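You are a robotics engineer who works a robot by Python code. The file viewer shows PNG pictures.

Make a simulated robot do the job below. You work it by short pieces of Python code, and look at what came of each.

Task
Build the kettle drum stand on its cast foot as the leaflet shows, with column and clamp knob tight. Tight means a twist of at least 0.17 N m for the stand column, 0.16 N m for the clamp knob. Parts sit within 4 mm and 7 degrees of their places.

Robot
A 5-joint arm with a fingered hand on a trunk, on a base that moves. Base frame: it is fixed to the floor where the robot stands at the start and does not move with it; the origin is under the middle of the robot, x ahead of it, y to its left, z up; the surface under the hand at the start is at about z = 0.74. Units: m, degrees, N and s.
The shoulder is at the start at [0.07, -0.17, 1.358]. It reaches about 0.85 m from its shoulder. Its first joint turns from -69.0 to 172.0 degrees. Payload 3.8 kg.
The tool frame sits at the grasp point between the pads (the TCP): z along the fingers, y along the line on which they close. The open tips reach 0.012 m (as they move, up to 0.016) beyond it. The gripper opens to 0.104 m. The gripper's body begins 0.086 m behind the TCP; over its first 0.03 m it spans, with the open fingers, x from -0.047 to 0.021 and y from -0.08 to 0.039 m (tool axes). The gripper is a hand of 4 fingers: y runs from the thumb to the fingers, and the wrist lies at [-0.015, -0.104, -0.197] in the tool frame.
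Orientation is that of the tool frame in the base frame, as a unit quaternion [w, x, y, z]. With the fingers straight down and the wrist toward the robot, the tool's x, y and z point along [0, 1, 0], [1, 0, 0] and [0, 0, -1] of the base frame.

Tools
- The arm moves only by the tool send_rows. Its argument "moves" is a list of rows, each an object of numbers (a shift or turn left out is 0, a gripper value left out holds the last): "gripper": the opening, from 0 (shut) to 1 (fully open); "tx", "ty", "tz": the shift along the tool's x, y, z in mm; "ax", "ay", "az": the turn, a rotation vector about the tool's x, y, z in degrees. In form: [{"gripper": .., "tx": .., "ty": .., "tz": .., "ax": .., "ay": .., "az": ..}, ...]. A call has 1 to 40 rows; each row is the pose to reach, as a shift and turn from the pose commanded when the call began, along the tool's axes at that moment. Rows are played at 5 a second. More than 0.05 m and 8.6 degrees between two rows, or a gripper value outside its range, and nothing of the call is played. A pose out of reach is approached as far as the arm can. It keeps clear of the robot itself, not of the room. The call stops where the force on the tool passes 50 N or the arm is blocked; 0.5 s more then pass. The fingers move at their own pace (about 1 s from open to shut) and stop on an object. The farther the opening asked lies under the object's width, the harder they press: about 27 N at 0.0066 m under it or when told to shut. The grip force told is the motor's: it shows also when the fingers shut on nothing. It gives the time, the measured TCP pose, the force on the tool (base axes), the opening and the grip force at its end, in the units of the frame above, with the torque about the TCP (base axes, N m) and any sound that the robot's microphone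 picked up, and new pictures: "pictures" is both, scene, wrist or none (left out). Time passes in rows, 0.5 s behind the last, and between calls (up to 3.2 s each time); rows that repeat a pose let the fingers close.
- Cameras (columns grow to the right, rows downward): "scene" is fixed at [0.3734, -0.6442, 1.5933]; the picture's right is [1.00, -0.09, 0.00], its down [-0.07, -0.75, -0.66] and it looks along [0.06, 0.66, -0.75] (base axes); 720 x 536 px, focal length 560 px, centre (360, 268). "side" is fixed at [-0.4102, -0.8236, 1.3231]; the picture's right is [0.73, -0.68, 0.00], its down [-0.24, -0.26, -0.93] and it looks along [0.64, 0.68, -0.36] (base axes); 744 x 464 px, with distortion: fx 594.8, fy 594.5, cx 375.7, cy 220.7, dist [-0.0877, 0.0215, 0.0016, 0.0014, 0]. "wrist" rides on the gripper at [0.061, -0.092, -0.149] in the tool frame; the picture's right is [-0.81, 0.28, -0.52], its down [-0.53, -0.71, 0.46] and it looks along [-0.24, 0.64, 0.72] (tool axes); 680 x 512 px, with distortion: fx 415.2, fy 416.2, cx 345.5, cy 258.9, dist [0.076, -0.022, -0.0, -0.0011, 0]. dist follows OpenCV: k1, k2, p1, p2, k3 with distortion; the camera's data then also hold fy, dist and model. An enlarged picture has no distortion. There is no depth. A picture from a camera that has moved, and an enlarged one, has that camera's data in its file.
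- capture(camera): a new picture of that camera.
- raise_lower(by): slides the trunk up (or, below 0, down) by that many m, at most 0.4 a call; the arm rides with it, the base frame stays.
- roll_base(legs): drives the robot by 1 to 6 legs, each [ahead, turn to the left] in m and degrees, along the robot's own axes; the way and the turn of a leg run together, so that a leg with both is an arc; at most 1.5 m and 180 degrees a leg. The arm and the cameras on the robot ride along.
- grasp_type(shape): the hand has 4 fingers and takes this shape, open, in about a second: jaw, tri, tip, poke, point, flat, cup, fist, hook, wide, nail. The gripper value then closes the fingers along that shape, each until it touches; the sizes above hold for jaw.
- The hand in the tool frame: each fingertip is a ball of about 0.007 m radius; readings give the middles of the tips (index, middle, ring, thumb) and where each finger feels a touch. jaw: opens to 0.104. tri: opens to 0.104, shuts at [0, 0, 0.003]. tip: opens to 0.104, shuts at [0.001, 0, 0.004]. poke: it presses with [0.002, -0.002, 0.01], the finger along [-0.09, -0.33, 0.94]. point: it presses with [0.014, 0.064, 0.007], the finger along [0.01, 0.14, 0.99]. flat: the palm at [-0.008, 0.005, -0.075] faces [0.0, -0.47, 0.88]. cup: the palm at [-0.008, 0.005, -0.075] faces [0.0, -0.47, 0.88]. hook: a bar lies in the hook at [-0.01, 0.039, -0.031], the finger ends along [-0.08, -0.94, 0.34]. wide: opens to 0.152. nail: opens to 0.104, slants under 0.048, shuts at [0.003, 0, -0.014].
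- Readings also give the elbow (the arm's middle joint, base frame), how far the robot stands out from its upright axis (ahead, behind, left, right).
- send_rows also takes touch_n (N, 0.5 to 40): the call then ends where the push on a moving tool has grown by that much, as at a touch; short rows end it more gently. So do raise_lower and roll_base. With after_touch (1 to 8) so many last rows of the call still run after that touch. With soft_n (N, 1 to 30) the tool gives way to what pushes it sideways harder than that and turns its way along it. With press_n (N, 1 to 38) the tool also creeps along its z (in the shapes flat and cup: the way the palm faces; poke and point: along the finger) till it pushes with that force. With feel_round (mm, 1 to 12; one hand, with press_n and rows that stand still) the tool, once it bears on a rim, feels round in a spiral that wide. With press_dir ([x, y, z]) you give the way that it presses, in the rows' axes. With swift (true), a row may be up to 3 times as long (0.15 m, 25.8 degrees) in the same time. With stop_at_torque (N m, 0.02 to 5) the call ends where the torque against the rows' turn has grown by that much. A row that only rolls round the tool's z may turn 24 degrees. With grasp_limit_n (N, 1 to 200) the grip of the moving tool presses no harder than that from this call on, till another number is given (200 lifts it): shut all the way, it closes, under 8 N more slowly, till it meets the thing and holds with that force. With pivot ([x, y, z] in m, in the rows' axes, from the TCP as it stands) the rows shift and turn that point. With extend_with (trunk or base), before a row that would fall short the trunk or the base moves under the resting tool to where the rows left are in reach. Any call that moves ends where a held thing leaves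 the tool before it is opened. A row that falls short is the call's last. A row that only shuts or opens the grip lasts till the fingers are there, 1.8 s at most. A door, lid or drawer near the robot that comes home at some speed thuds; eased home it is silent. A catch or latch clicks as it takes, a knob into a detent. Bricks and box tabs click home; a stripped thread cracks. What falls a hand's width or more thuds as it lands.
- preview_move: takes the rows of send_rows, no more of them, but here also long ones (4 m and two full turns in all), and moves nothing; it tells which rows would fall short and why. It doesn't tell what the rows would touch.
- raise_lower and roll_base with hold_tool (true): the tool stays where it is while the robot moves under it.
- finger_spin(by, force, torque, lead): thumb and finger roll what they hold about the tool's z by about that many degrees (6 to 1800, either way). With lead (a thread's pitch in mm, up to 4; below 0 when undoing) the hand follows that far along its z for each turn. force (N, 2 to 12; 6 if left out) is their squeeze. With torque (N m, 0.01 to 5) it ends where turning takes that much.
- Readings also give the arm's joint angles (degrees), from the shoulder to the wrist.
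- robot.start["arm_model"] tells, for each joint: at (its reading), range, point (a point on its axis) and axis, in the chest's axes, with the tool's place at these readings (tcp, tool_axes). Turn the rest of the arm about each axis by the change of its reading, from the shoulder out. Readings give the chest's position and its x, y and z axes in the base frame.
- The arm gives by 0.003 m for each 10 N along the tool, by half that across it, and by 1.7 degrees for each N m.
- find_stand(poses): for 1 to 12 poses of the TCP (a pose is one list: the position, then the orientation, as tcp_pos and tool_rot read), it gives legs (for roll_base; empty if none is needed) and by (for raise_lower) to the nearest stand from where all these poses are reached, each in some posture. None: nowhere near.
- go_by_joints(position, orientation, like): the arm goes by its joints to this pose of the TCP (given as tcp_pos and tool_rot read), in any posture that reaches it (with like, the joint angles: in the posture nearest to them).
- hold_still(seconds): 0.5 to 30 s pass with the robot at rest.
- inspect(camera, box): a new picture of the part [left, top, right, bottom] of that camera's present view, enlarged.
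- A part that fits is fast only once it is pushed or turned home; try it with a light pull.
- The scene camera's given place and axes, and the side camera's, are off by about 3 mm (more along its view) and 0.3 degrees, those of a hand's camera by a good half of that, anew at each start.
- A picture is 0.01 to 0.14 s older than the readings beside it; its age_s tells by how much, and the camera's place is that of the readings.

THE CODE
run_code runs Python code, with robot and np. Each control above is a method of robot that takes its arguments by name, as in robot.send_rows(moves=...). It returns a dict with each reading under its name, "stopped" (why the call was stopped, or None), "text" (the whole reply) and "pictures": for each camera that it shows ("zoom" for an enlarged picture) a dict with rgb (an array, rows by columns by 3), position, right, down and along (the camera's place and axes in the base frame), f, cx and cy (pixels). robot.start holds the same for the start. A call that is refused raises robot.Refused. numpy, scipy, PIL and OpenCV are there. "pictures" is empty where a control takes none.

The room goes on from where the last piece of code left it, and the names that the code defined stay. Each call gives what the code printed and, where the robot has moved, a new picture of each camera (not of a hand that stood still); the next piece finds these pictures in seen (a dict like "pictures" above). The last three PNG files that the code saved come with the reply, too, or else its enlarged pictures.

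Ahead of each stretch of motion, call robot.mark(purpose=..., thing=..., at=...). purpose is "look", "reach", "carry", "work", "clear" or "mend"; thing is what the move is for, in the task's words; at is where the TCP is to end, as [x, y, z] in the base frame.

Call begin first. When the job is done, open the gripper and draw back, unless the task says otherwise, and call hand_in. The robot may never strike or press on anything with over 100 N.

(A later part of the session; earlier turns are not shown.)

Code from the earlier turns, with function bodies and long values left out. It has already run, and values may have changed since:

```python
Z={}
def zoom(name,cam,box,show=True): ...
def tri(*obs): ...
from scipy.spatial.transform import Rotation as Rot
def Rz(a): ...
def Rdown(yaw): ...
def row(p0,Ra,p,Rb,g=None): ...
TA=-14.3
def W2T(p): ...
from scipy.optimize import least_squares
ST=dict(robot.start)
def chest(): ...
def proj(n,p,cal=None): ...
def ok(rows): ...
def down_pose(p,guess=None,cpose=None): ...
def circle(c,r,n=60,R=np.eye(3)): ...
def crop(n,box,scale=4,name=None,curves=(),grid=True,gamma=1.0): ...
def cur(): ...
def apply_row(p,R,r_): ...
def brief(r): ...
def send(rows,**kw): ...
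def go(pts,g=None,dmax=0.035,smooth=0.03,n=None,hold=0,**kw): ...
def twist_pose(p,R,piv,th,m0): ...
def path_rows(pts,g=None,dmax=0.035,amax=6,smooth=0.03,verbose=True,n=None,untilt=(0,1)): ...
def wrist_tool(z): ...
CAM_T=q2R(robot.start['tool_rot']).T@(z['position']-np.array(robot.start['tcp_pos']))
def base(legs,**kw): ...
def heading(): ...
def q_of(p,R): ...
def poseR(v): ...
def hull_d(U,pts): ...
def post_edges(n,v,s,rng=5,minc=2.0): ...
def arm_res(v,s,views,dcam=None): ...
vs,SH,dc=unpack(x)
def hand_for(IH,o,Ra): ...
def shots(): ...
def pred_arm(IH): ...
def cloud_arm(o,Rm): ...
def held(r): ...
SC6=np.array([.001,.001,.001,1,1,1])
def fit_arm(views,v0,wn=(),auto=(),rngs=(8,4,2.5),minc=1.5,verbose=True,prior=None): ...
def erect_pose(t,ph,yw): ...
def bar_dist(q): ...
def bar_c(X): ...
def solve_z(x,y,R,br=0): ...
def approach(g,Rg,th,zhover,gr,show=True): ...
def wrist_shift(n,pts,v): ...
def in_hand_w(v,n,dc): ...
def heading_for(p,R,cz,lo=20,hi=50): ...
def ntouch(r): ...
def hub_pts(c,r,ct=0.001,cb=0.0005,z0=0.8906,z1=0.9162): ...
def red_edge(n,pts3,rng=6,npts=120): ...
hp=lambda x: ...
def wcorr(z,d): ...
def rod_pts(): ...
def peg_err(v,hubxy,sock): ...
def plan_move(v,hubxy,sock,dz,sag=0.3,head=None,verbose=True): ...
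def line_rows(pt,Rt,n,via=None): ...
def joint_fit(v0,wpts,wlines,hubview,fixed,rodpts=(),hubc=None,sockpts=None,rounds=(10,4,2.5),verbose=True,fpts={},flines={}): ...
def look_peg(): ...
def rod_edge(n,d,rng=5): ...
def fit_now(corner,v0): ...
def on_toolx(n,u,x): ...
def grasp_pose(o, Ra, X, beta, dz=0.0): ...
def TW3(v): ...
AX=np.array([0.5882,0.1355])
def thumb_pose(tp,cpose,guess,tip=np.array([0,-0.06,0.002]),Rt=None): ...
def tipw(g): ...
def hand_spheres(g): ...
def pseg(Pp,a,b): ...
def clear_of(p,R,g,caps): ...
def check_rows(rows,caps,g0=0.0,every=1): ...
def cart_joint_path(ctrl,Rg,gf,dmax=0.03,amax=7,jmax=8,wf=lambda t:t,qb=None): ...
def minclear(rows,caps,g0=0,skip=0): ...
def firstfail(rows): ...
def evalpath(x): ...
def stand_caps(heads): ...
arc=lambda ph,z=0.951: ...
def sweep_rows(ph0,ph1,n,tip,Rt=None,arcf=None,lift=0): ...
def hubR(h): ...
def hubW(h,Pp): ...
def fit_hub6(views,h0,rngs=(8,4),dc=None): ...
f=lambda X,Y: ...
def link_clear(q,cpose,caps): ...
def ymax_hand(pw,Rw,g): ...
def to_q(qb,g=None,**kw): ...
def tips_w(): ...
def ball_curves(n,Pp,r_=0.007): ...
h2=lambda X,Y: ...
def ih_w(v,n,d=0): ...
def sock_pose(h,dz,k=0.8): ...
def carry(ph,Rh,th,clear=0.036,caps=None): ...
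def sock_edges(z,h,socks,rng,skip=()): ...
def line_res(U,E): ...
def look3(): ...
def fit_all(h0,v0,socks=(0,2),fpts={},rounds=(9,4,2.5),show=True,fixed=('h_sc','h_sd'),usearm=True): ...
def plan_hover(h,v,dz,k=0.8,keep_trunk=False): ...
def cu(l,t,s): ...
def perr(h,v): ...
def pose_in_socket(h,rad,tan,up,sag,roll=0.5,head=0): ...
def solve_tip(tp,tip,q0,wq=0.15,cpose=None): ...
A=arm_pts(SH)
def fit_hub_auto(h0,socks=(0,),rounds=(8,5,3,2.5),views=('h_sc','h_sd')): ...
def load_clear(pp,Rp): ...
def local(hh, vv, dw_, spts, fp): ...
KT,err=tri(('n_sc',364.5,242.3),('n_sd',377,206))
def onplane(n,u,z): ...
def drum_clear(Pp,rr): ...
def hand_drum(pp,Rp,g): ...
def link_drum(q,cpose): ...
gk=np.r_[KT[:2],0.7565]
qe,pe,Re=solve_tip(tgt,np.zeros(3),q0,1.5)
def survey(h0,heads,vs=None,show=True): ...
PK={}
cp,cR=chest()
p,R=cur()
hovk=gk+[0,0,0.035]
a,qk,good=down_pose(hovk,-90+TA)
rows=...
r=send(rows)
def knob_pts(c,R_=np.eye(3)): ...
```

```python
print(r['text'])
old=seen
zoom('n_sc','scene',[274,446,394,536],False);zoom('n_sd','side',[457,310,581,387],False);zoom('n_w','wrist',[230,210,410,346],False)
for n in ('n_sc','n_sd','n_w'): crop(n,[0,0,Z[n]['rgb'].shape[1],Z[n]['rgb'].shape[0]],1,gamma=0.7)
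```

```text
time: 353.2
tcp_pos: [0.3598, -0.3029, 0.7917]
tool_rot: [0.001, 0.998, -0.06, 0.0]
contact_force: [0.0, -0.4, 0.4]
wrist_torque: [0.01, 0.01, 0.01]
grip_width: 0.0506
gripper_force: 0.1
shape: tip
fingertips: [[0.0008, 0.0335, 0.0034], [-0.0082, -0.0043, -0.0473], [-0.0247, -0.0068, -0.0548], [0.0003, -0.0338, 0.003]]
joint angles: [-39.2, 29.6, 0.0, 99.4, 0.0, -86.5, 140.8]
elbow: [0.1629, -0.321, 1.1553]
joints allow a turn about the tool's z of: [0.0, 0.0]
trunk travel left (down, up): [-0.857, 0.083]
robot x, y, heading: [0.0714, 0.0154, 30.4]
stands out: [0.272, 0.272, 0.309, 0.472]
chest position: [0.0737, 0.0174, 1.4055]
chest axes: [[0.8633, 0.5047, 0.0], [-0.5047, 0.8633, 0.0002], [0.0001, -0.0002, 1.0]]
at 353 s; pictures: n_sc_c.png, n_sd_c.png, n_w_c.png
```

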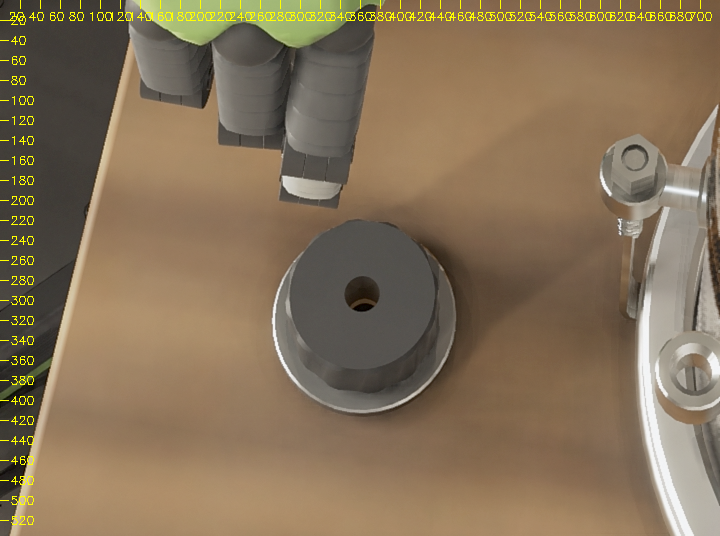

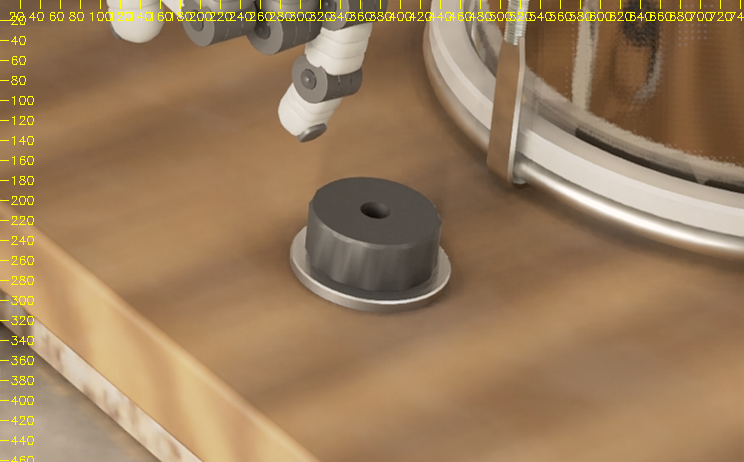

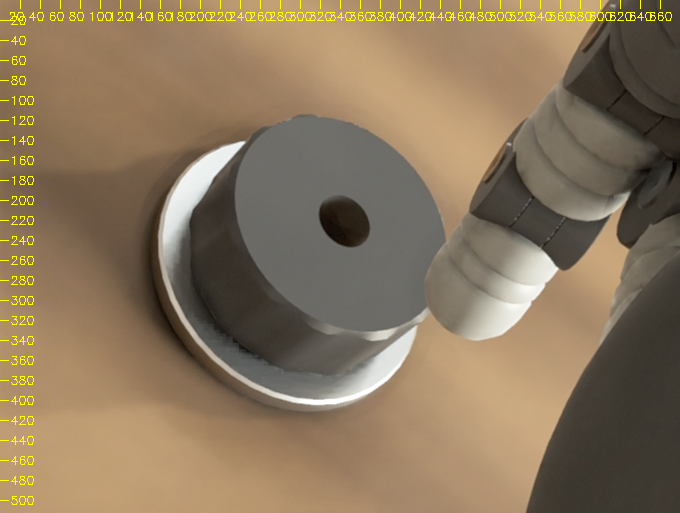

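```python
KT0=KT.copy()
KT,err=tri(('n_sc',362,293.5),('n_sd',375,210.5));print('knob top',KT,W2T(KT),err,'moved',(KT-KT0).round(4))
Kw=onplane('n_w',(344.5,221),KT[2]);print('by wrist',Kw,(Kw-KT).round(4))
gk=np.r_[KT[:2],0.7565];cp,cR=chest()
for z_ in (0.79,0.7565):
    a,q,good=down_pose(np.r_[KT[:2],z_],-90+TA);Sp,Sr=hand_spheres(0.5);Sr=Sr.copy();Sr[8]=0.022
    print(round(a-TA,1),q.round(0),good,drum_clear(np.r_[KT[:2],z_]+Sp@Rdown(a).T,Sr),link_drum(q,(cp,cR)),'cam',W2T(np.r_[KT[:2],z_]+Rdown(a)@CAM_T).round(3))
zoom('n_sc2','scene',[260,280,500,459])
```

```text
knob top [ 0.3659 -0.3549  0.7605] [ 0.4422 -0.2535  0.7605] [0.0, 0.0] moved [ 0.0049 -0.0528  0.    ]
by wrist [ 0.366  -0.3575  0.7605] [ 0.0001 -0.0026  0.    ]
-71.4 [-45.  36.  96. -73. 137.] True (np.float64(43.9), 15) 95.8 cam [ 0.47  -0.148  0.941]
-77.8 [-38.  32.  86. -72. 137.] True (np.float64(23.6), 8) 80.4 cam [ 0.481 -0.152  0.907]
at 353 s; pictures: n_sc2.png
```

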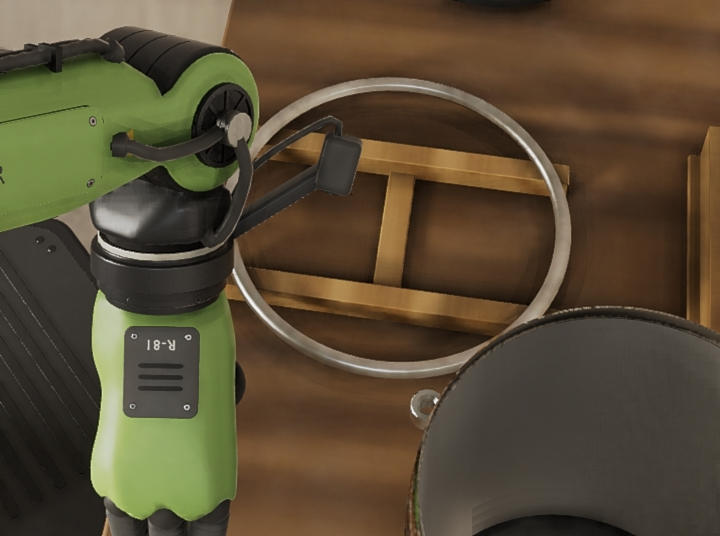

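```python
gk=np.array([0.366,-0.3568,0.7565])
robot.mark(purpose='reach',thing='clamp knob',at=[float(v) for v in gk])
rows=path_rows([np.r_[gk[:2],0.787],gk+[0,0,0.0]],dmax=0.014,smooth=0.014)
p,R=cur()
for x_ in rows: print(W2T(apply_row(p,R,x_)[0]).round(4),end=' ')
r=send(rows)
zoom('n_sd','side',[457,305,581,382],False);zoom('n_w','wrist',[240,270,440,421],False)
for n in ('n_sd','n_w'): crop(n,[0,0,Z[n]['rgb'].shape[1],Z[n]['rgb'].shape[0]],1,curves=ball_curves(n,tips_w()[[0,3]])+[knob_pts(KT)],grid=False,gamma=0.7)
```

```text
8 rows; end yaw -91.7 q [-39.  32.  86. -72. 137.]
[ 0.4264 -0.2102  0.791 ] [ 0.4297 -0.2192  0.7902] [ 0.4336 -0.23    0.7892] [ 0.4378 -0.2416  0.7882] [ 0.4416 -0.2522  0.7836] [ 0.4428 -0.2553  0.7729] [ 0.4428 -0.2553  0.7633] [ 0.4428 -0.2553  0.7565] t 355.2 stopped: None | tcp [ 0.3666 -0.3564  0.7543] yaw -91.6 z-axis [-0.002  0.    -1.   ] F [-0.4, 0.3, -0.7] T [0.0, 0.02, 0.0] w 0.0509 gf 0.0
    fingertips: [[0.0008, 0.0335, 0.0034], [-0.0082, -0.0043, -0.0473], [-0.0247, -0.0068, -0.0548], [0.0003, -0.0338, 0.003]]
    joint angles: [-38.5, 31.8, 0.0, 85.8, 0.0, -71.4, 136.7]
at 355 s; pictures: scene, wrist, side, n_sd_c.png, n_w_c.png
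```

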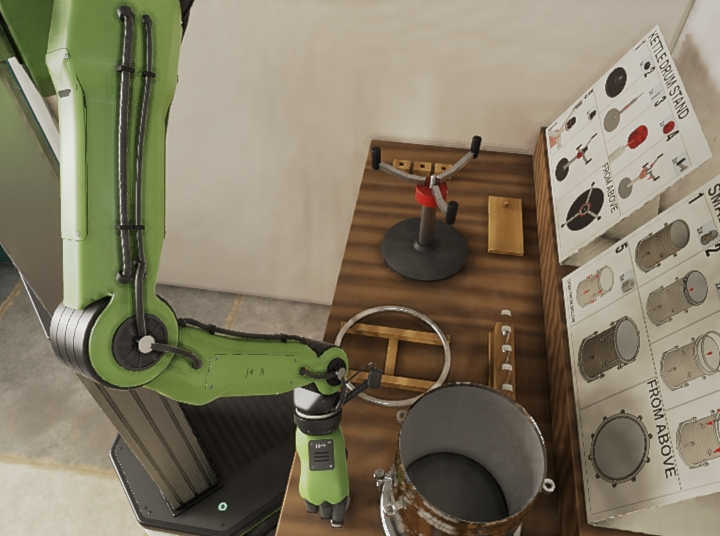

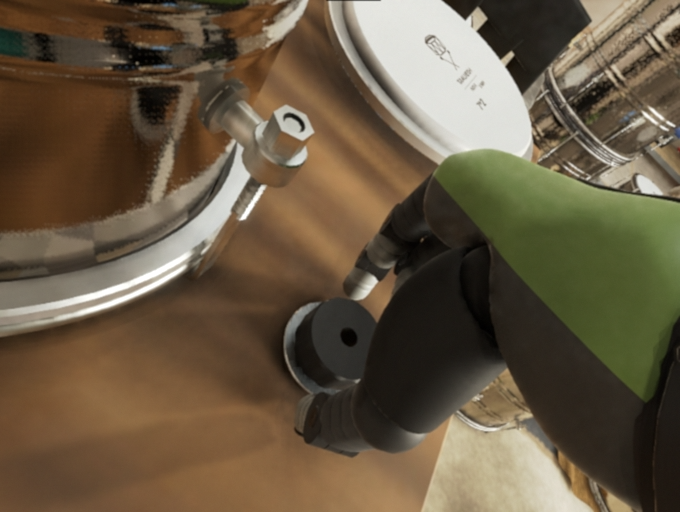

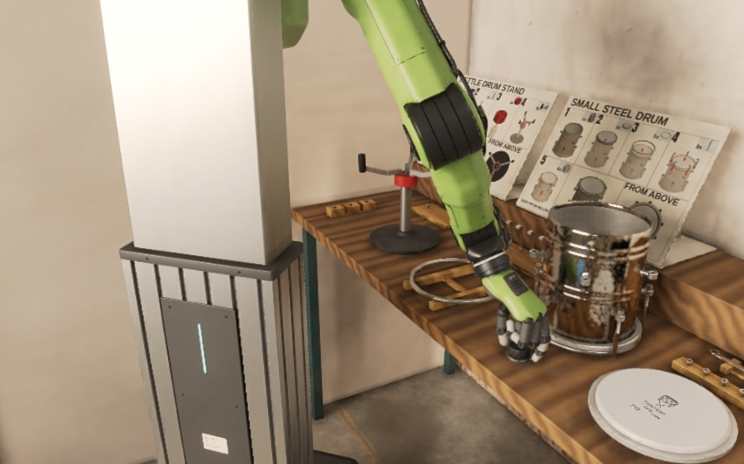

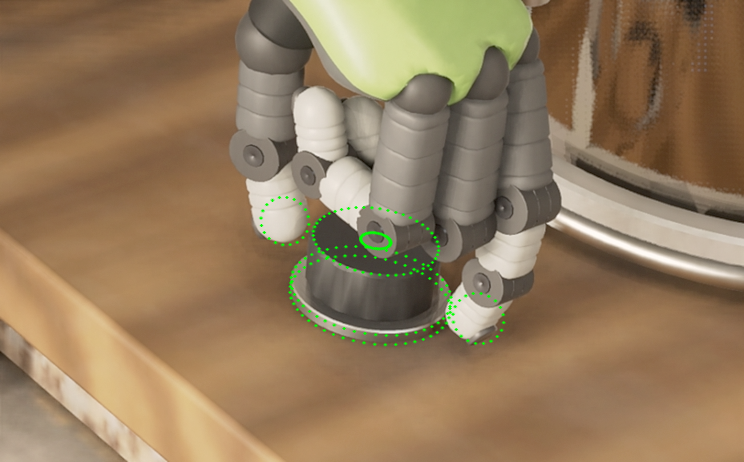

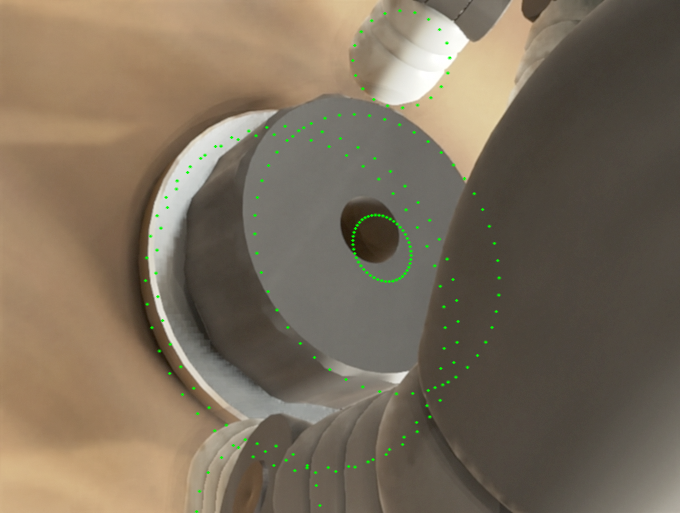

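```python
def circ_d(z,c,R_,zz,r_,pts):
    U=proj(z,circle([0,0,zz],r_,120)@R_.T+c);return hull_d(U,np.array(pts,float))
def fit_knob(obs,c0,tilt=False,prior=0.004):
    def res(y):
        c=c0+y[:3]*0.001;R_=Rot.from_rotvec(np.r_[y[3:5],0],degrees=True).as_matrix();out=[y[:3]*0.001/prior,y[3:5]/(5 if tilt else 0.01)]
        for n,zz,r_,pts,w in obs: out.append(circ_d(Z[n],c,R_,zz,r_,pts)*w)
        return np.concatenate(out)
    so=least_squares(res,np.zeros(5),loss='soft_l1');print('rms',np.sqrt(np.mean(so.fun**2)).round(2),'tilt',so.x[3:].round(2));return c0+so.x[:3]*0.001,Rot.from_rotvec(np.r_[so.x[3:5],0],degrees=True).as_matrix()
obs=[('n_w',0,0.0178,[(244,215),(255,150),(262,290),(310,350),(375,373),(450,152)],0.5),('n_w',-0.0168,0.0227,[(148,255),(165,180),(210,126),(170,335),(230,405)],0.5),('n_w',0,0.00425,[(341,222),(363,197),(399,240),(378,264)],0.5)]
c,_=fit_knob(obs,KT);pw,Rw=wrist_tool(Z['n_w']);print('knob top in tool',(Rw.T@(c-pw)).round(4),(c-KT).round(4))
```

```text
rms 1.3 tilt [-0.  0.]
knob top in tool [-0.0012  0.0006 -0.0059] [ 0.0019 -0.0018 -0.0005]
at 355 s; pictures: none, as the robot has not moved
```

```python
p,R=cur();pt=p+R@np.array([-0.0011,0,-0.0012])
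r=send([row(p,R,pt,R,0.42),row(p,R,pt,R,0.0),row(p,R,pt,R,0.0)],grasp_limit_n=10)
robot.mark(purpose='carry',thing='clamp knob',at=[0.588,0.1355,0.955])
p,R=cur()
if 0.03<r['grip_width']<0.042: r=go([p+[0,0,0.03]],dmax=0.012)
zoom('n_sd','side',[457,295,581,372]);zoom('n_w','wrist',[240,270,440,421])
```

```text
t 357.1 stopped: None | tcp [ 0.3641 -0.3577  0.7569] yaw -91.6 z-axis [-0.002  0.    -1.   ] F [0.5, -0.5, -0.6] T [0.0, 0.01, -0.02] w 0.0313 gf 10.5
    mean force: [-0.44, -0.03, 0.13]
    fingertips: [[0.0001, 0.0217, 0.0048], [-0.0088, -0.0031, -0.0525], [-0.0248, -0.0065, -0.0628], [0.0, -0.0244, 0.003]]
    touch: [[0.0002, 0.0179, 0.0043], -, -, [-0.0003, -0.0194, 0.0031]]
    joint angles: [-38.8, 31.8, 0.0, 86.0, 0.0, -71.5, 136.8]
4 rows; end yaw -86.1 q [-45.  36.  95. -73. 137.]
t 358.3 stopped: None | tcp [ 0.3644 -0.3579  0.7865] yaw -86.1 z-axis [ 0.002 -0.002 -1.   ] F [-0.2, 0.0, 0.4] T [0.02, -0.04, 0.02] w 0.031 gf 10.1
    fingertips: [[0.0001, 0.0217, 0.0048], [-0.0087, -0.0023, -0.059], [-0.0246, -0.0046, -0.0652], [0.0, -0.0244, 0.003]]
    touch: [[0.0, 0.0181, 0.0029], -, -, [-0.0001, -0.0191, 0.0034]]
    joint angles: [-44.9, 35.6, 0.0, 94.9, 0.0, -73.0, 136.9]
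at 358 s; pictures: scene, wrist, side, n_sd.png, n_w.png
```

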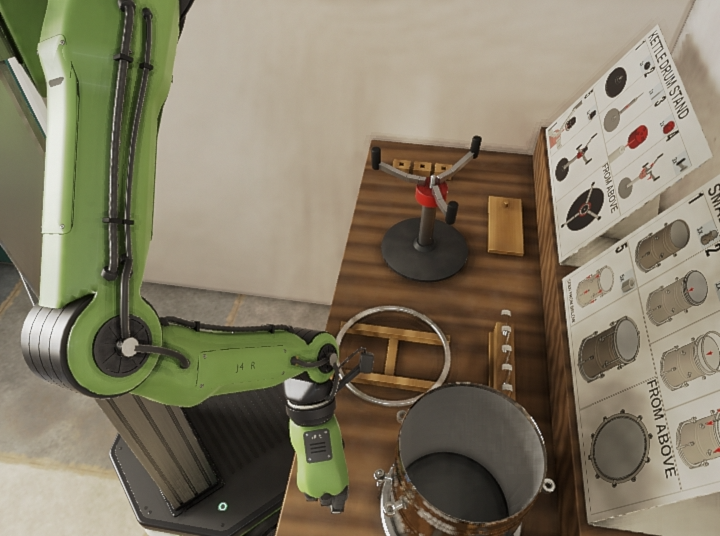

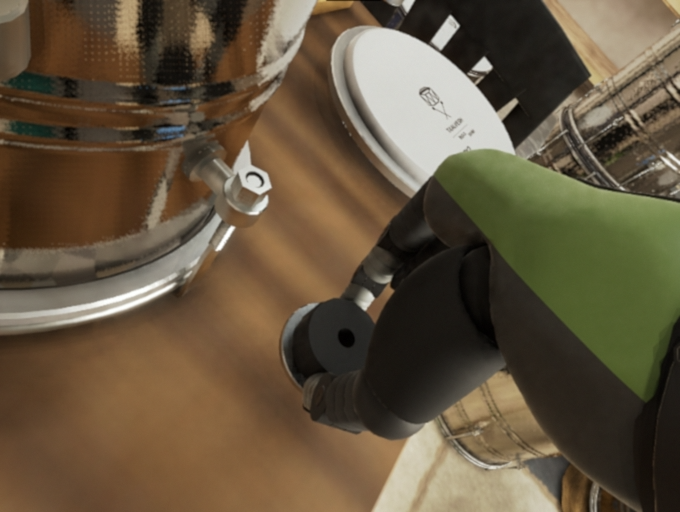

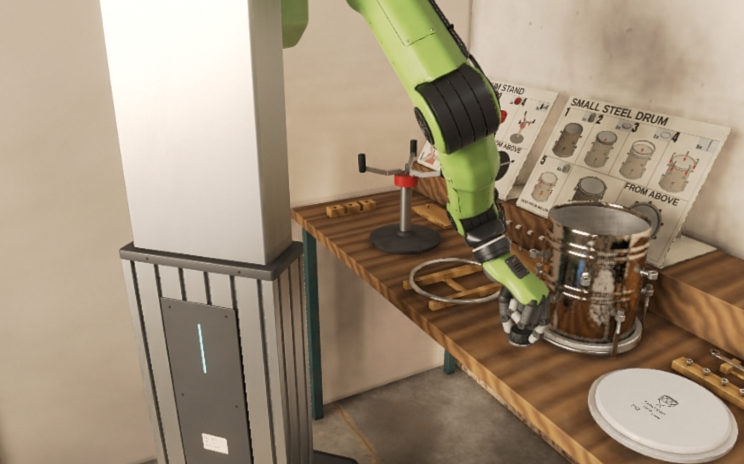

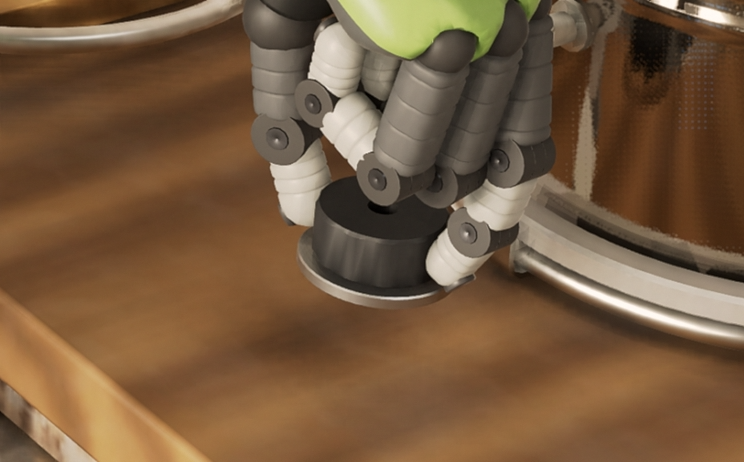

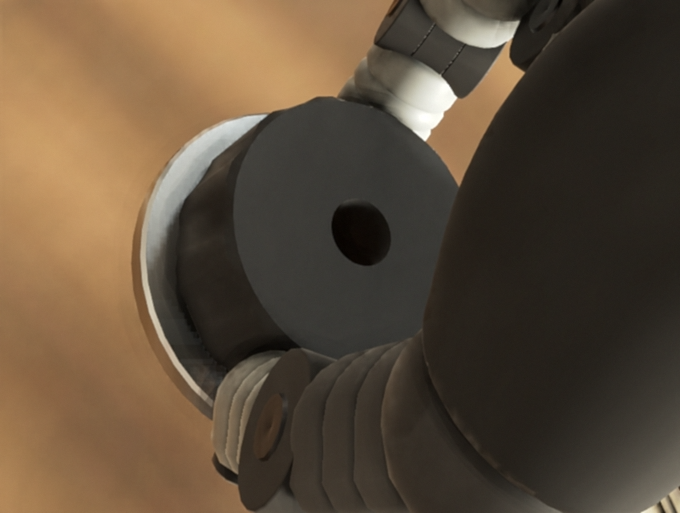

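```python
caps=stand_caps([49,169,-71]);cp,cR=chest();p,R=cur()
hovr=np.r_[AX,0.9413+0.015+0.012]
a,qk,good=down_pose(hovr,44+TA);print(a-TA,qk)
rows=cart_joint_path([TW3([0.40,-0.2,0.88]),TW3([0.42,-0.02,1.02]),TW3([0.50,0.24,1.03]),hovr],Rdown(a),None,dmax=0.04,jmax=8,amax=7)
for i,x_ in enumerate(rows):
    pp,Rp=apply_row(p,R,x_);q=q_of(pp,Rp)[0];Sp,Sr=hand_spheres(0.3);Sr=Sr.copy();Sr[8]=0.022
    kb=pp+Rp@[0,0,0.005]
    print(W2T(pp).round(3),q.round(0),'tilt',np.degrees(np.arccos(-Rp[2,2])).round(0),drum_clear(pp+Sp@Rp.T,Sr),clear_of(pp,Rp,0.3,caps),'knob',round(min(pseg(kb[None],a_,b_)[0]-r_-0.025 for a_,b_,r_ in caps[3:])*1000))
print(ok(rows))
for cz in (1.4055,1.33,1.26):
    c0=ST['chest position'];ST['chest position']=[c0[0],c0[1],cz]
    pk=np.r_[AX,0.946];a2,_,_=down_pose(pk,a);print(cz,[round(twist_pose(pk,Rdown(a2),np.array([0,-0.001,0.0035]),t,0)[2],1) for t in (6,10,14,-10)]);ST['chest position']=c0
```

```text
43.940197916139546 [  5.2594   0.4772 110.2403 -78.5081   0.77  ]
[ 0.439 -0.253  0.792] [-46.  36.  97. -73. 135.] tilt 1.0 (np.float64(43.5), 12) (np.float64(285.2), 11, 8) knob 431
[ 0.437 -0.248  0.799] [-47.  37.  99. -73. 132.] tilt 2.0 (np.float64(41.5), 13) (np.float64(281.5), 11, 8) knob 426
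[ 0.434 -0.243  0.806] [-49.  38. 102. -73. 130.] tilt 4.0 (np.float64(37.7), 14) (np.float64(277.3), 11, 8) knob 419
[ 0.432 -0.236  0.815] [-50.  39. 104. -73. 127.] tilt 5.0 (np.float64(32.8), 14) (np.float64(272.8), 11, 8) knob 412
[ 0.429 -0.228  0.824] [-52.  40. 107. -73. 124.] tilt 7.0 (np.float64(29.6), 14) (np.float64(268.2), 11, 8) knob 403
[ 0.427 -0.219  0.835] [-53.  41. 111. -74. 120.] tilt 8.0 (np.float64(30.1), 14) (np.float64(263.7), 11, 8) knob 393
[ 0.425 -0.208  0.846] [-55.  43. 114. -74. 117.] tilt 10.0 (np.float64(34.6), 13) (np.float64(259.7), 11, 8) knob 381
[ 0.424 -0.195  0.857] [-56.  44. 117. -74. 113.] tilt 11.0 (np.float64(41.2), 14) (np.float64(256.2), 11, 8) knob 368
[ 0.423 -0.181  0.869] [-57.  46. 121. -74. 109.] tilt 12.0 (np.float64(35.4), 14) (np.float64(253.7), 11, 8) knob 353
[ 0.423 -0.165  0.882] [-58.  48. 124. -74. 105.] tilt 13.0 (np.float64(34.1), 14) (np.float64(252.3), 11, 8) knob 337
[ 0.423 -0.147  0.895] [-58.  49. 127. -74. 100.] tilt 14.0 (np.float64(44.5), 14) (np.float64(252.0), 11, 8) knob 319
[ 0.424 -0.126  0.909] [-57.  50. 131. -75.  95.] tilt 14.0 (np.float64(58.6), 18) (np.float64(252.9), 11, 8) knob 298
[ 0.426 -0.101  0.923] [-56.  51. 134. -75.  90.] tilt 13.0 (np.float64(81.4), 17) (np.float64(253.4), 11, 15) knob 274
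[ 0.43  -0.07   0.939] [-54.  50. 138. -75.  83.] tilt 11.0 (np.float64(110.1), 18) (np.float64(219.6), 11, 14) knob 244
[ 0.436 -0.035  0.955] [-49.  47. 140. -75.  76.] tilt 9.0 (np.float64(138.1), 5) (np.float64(184.9), 11, 14) knob 210
[0.443 0.001 0.969] [-45.  42. 142. -76.  69.] tilt 6.0 (np.float64(164.7), 5) (np.float64(154.0), 11, 14) knob 177
[0.451 0.036 0.98 ] [-39.  36. 143. -76.  63.] tilt 6.0 (np.float64(192.5), 5) (np.float64(126.8), 11, 14) knob 145
[0.46  0.072 0.989] [-33.  29. 142. -76.  56.] tilt 8.0 (np.float64(220.9), 5) (np.float64(102.2), 11, 13) knob 115
[0.469 0.107 0.995] [-27.  23. 141. -77.  49.] tilt 10.0 (np.float64(249.5), 5) (np.float64(79.7), 11, 13) knob 90
[0.479 0.14  0.999] [-22.  17. 138. -77.  42.] tilt 12.0 (np.float64(275.3), 11) (np.float64(62.6), 11, 17) knob 69
[0.489 0.172 1.   ] [-16.  12. 135. -77.  35.] tilt 13.0 (np.float64(300.4), 10) (np.float64(52.2), 11, 17) knob 58
[0.499 0.2   0.999] [-11.   8. 131. -77.  29.] tilt 12.0 (np.float64(319.8), 10) (np.float64(52.3), 11, 16) knob 55
[0.508 0.223 0.996] [ -7.   5. 127. -78.  23.] tilt 11.0 (np.float64(337.5), 10) (np.float64(56.3), 2, 12) knob 51
[0.516 0.242 0.991] [ -3.   3. 123. -78.  17.] tilt 9.0 (np.float64(351.5), 9) (np.float64(42.5), 2, 12) knob 39
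[0.523 0.256 0.985] [ -0.   2. 119. -78.  12.] tilt 6.0 (np.float64(359.5), 9) (np.float64(33.5), 2, 12) knob 29
[0.529 0.266 0.979] [  2.   1. 115. -78.   7.] tilt 4.0 (np.float64(365.7), 9) (np.float64(28.4), 2, 12) knob 22
[0.533 0.273 0.974] [  4.   1. 112. -78.   4.] tilt 2.0 (np.float64(370.2), 9) (np.float64(25.5), 2, 12) knob 17
[0.537 0.277 0.968] [  5.   0. 110. -79.   1.] tilt 0.0 (np.float64(373.3), 9) (np.float64(23.8), 2, 12) knob 13
True
1.4055 [4.0, 6.7, 9.5, -6.6]
1.33 [3.9, 6.5, 9.3, -6.4]
1.26 [3.8, 6.4, 9.1, -6.3]
at 358 s; pictures: scene, wrist, side
```

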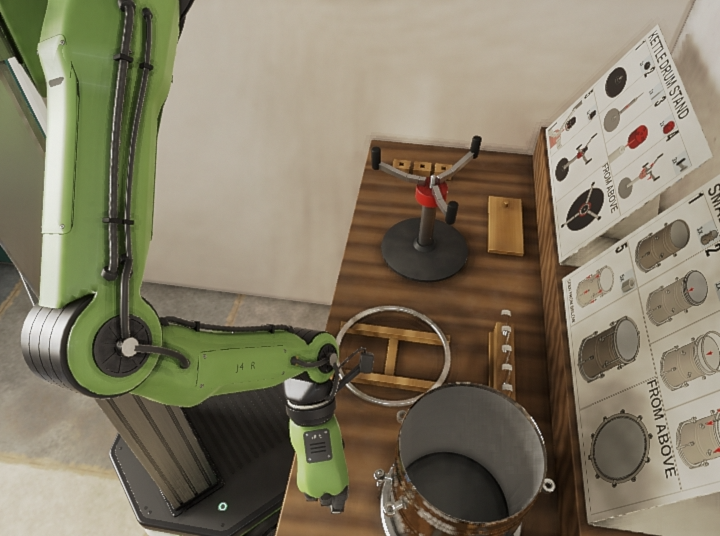

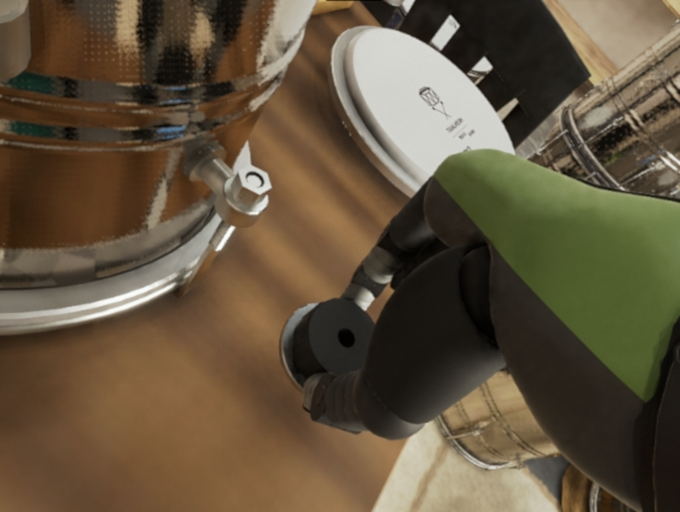

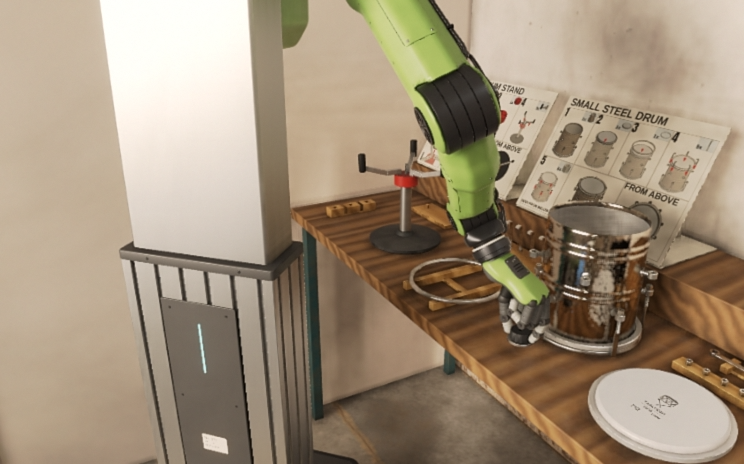

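```python
rows=cart_joint_path([TW3([0.385,-0.2,0.87]),TW3([0.48,-0.02,1.01]),TW3([0.51,0.24,1.03]),hovr],Rdown(a),None,dmax=0.04,jmax=8,amax=7)
o=[]
for x_ in rows:
    pp,Rp=apply_row(p,R,x_);o.append((drum_clear(pp+Sp@Rp.T,Sr)[0],clear_of(pp,Rp,0.3,caps)[0],q_of(pp,Rp)[0][2]))
o=np.array(o);print(o.min(0),o.max(0),len(rows))
if o[:,0].min()>22 and o[:,1].min()>18: r=send(rows)
zoom('n_sd','side',[345,125,469,202],False);zoom('n_w','wrist',[220,260,440,426],False);zoom('n_sc','scene',[380,125,500,214],False)
crop('n_sd',[260,110,480,310],4,gamma=0.7);crop('n_sc',[200,180,440,420],4,gamma=0.7);crop('n_w',[0,0,680,512],2,gamma=0.7)
```

```text
[27.7    23.8    96.6242] [373.3    285.4    139.5609] 28
t 364.3 stopped: None | tcp [0.5883 0.1344 0.9696] yaw 29.3 z-axis [-0.002  0.001 -1.   ] F [0.0, -0.6, 0.0] T [-0.02, -0.01, -0.01] w 0.031 gf 10.0
    fingertips: [[0.0001, 0.0217, 0.0048], [-0.0087, -0.0023, -0.059], [-0.0252, -0.0038, -0.0648], [-0.001, -0.0237, 0.0035]]
    touch: [[-0.0004, 0.0177, 0.0041], -, -, [-0.0004, -0.0193, 0.0026]]
    joint angles: [5.6, 0.6, 0.0, 110.4, 0.0, -79.0, 1.1]
at 364 s; pictures: scene, wrist, side, n_sd_c.png, n_sc_c.png, n_w_c.png
```

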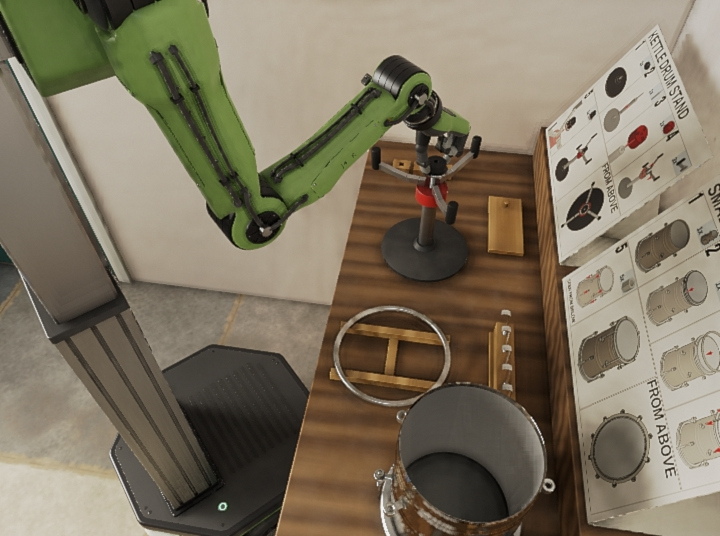

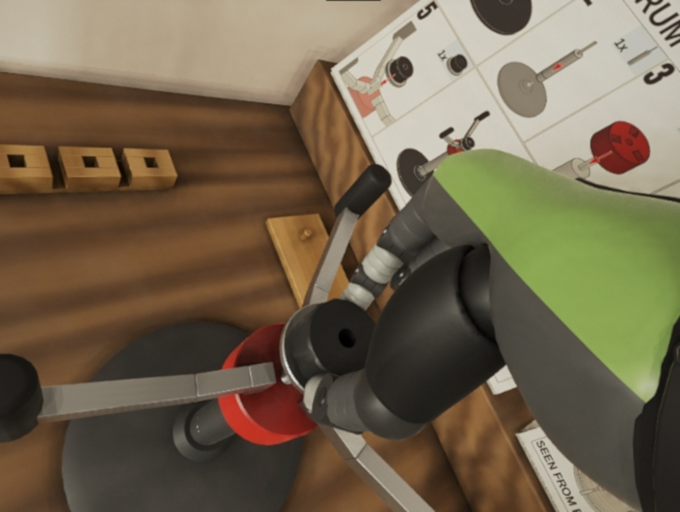

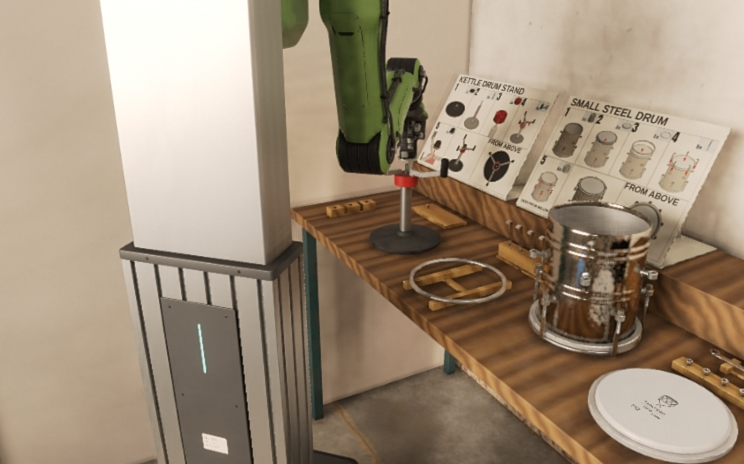

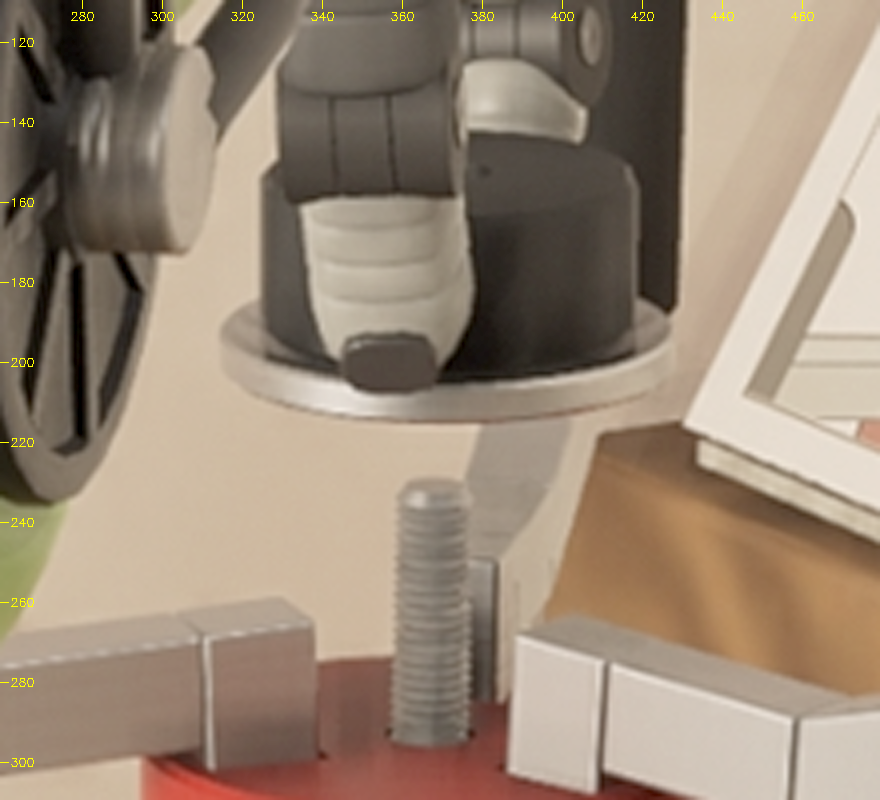

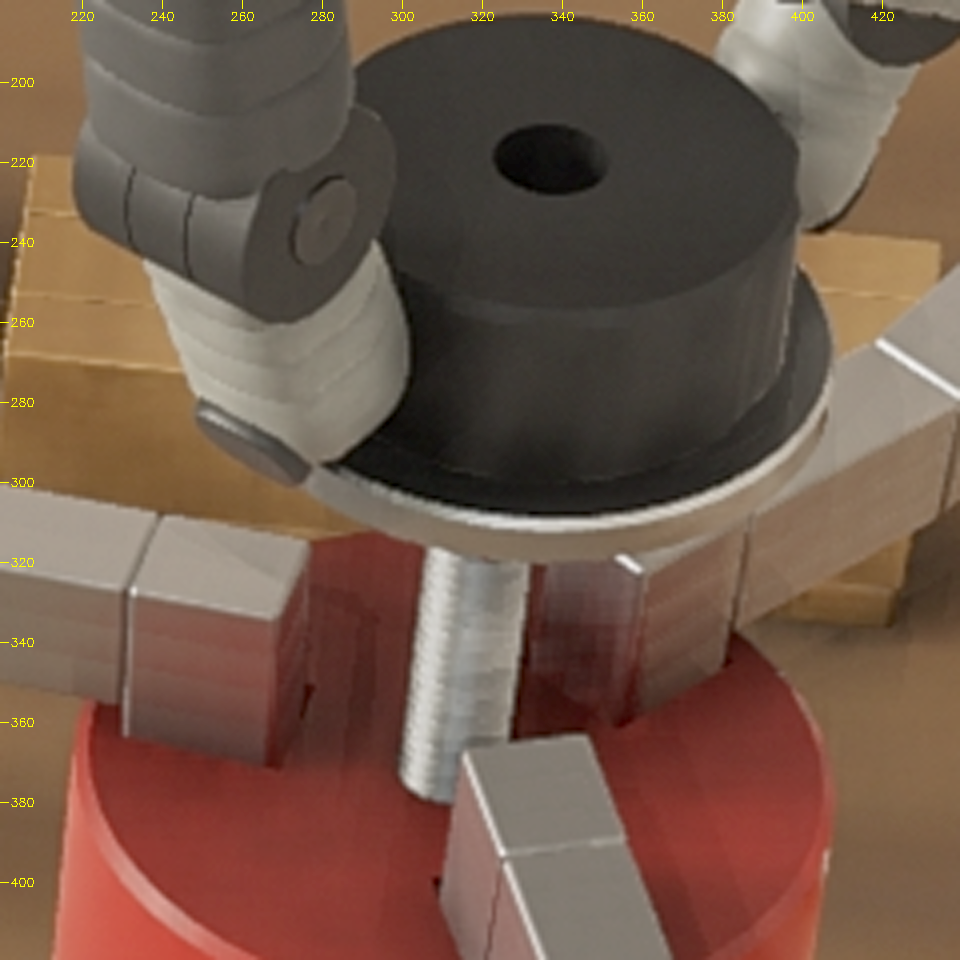

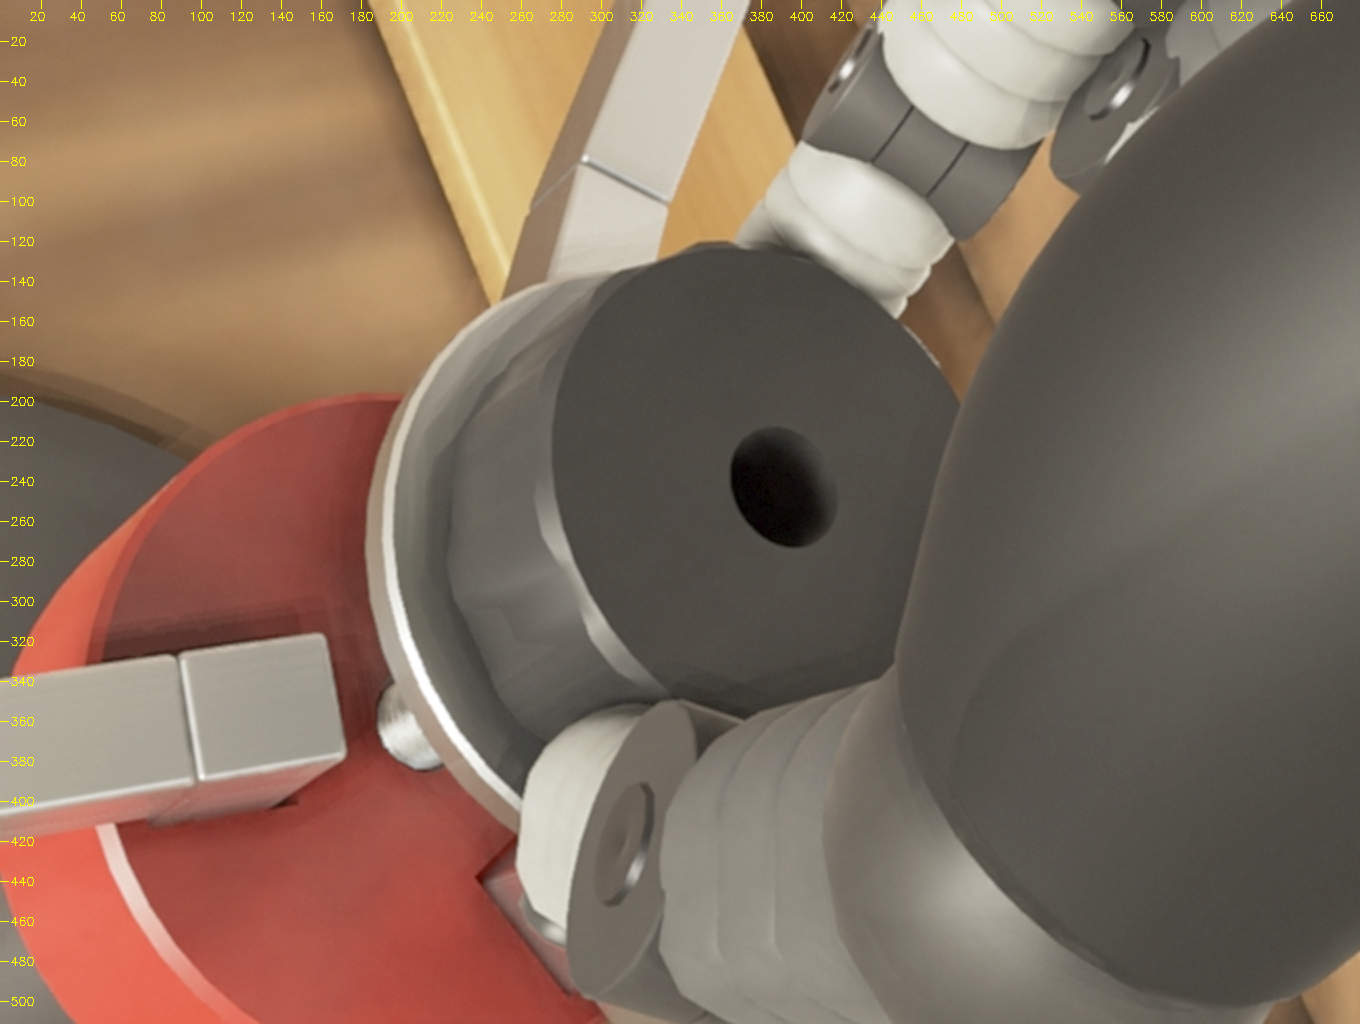

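```python
s_=cu(200,180,4);d_=cu(260,110,4)
def hull_obs(n,c,R_,prof,pts):
    return hull_d(proj(Z[n],np.vstack([circle([0,0,z],r_,96) for z,r_ in prof])@R_.T+c),np.array(pts,float))
WASH=((-0.0168,0.0229),(-0.0197,0.0229),(-0.02,0.0226));BODY=((-0.001,0.0187),(-0.0168,0.0187))
def fit_knob2(obs,c0):
    def res(y):
        c=c0+y[:3]*0.001;R_=Rot.from_rotvec(np.r_[y[3:5],0],degrees=True).as_matrix();out=[y[3:5]/10]
        for n,prof,pts,w in obs: out.append(hull_obs(n,c,R_,prof,pts)*w)
        return np.concatenate(out)
    so=least_squares(res,np.zeros(5),loss='soft_l1');c=c0+so.x[:3]*0.001;R_=Rot.from_rotvec(np.r_[so.x[3:5],0],degrees=True).as_matrix()
    b=c+R_@[0,0,-0.02];print('rms',np.sqrt(np.mean(so.fun**2)).round(2),'top',c.round(4),'tilt',so.x[3:].round(2),'bottom - rod top mm',((b-np.r_[AX,0.9413])*1000).round(2));return c,R_
obs=[('n_sc',((0,0.00425),),[s_(492,159),s_(611,159),s_(552,123),s_(552,195)],1),
     ('n_sc',((0,0.0178),),[s_(540,18),s_(700,48),s_(560,310),s_(700,285),s_(450,297)],0.6),
     ('n_sc',WASH,[s_(550,561),s_(420,543),s_(700,538),s_(790,478),s_(312,495),s_(832,360),s_(800,268)],1),
     ('n_sd',WASH,[d_(220,335),d_(678,335),d_(450,422),d_(300,408),d_(600,407),d_(235,380)],1),
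     ('n_sd',BODY,[d_(262,230),d_(638,230)],0.7),('n_sd',((0,0.0178),),[d_(520,137),d_(600,157)],0.5)]
KC,KR=fit_knob2(obs,np.r_[AX,0.974])
rodc=[circle([AX[0],AX[1],z],0.004,24) for z in (0.9165,0.9403)]
crop('n_sd',[260,110,480,310],4,gamma=0.7,curves=[knob_pts(KC,KR)]+rodc);crop('n_sc',[200,180,440,420],4,gamma=0.7,curves=[knob_pts(KC,KR)]+rodc)
p,R=cur();print('knob in tool',R.T@(KC-p),'pinch axis',R[:,1])
```

```text
rms 0.55 top [0.59   0.1359 0.9741] tilt [-0.34 -0.04] bottom - rod top mm [ 1.78  0.26 12.75]
knob in tool [-0.0002  0.0019 -0.0054] pinch axis [ 0.8697  0.4936 -0.0002]
at 364 s; pictures: n_sd_c.png, n_sc_c.png
```

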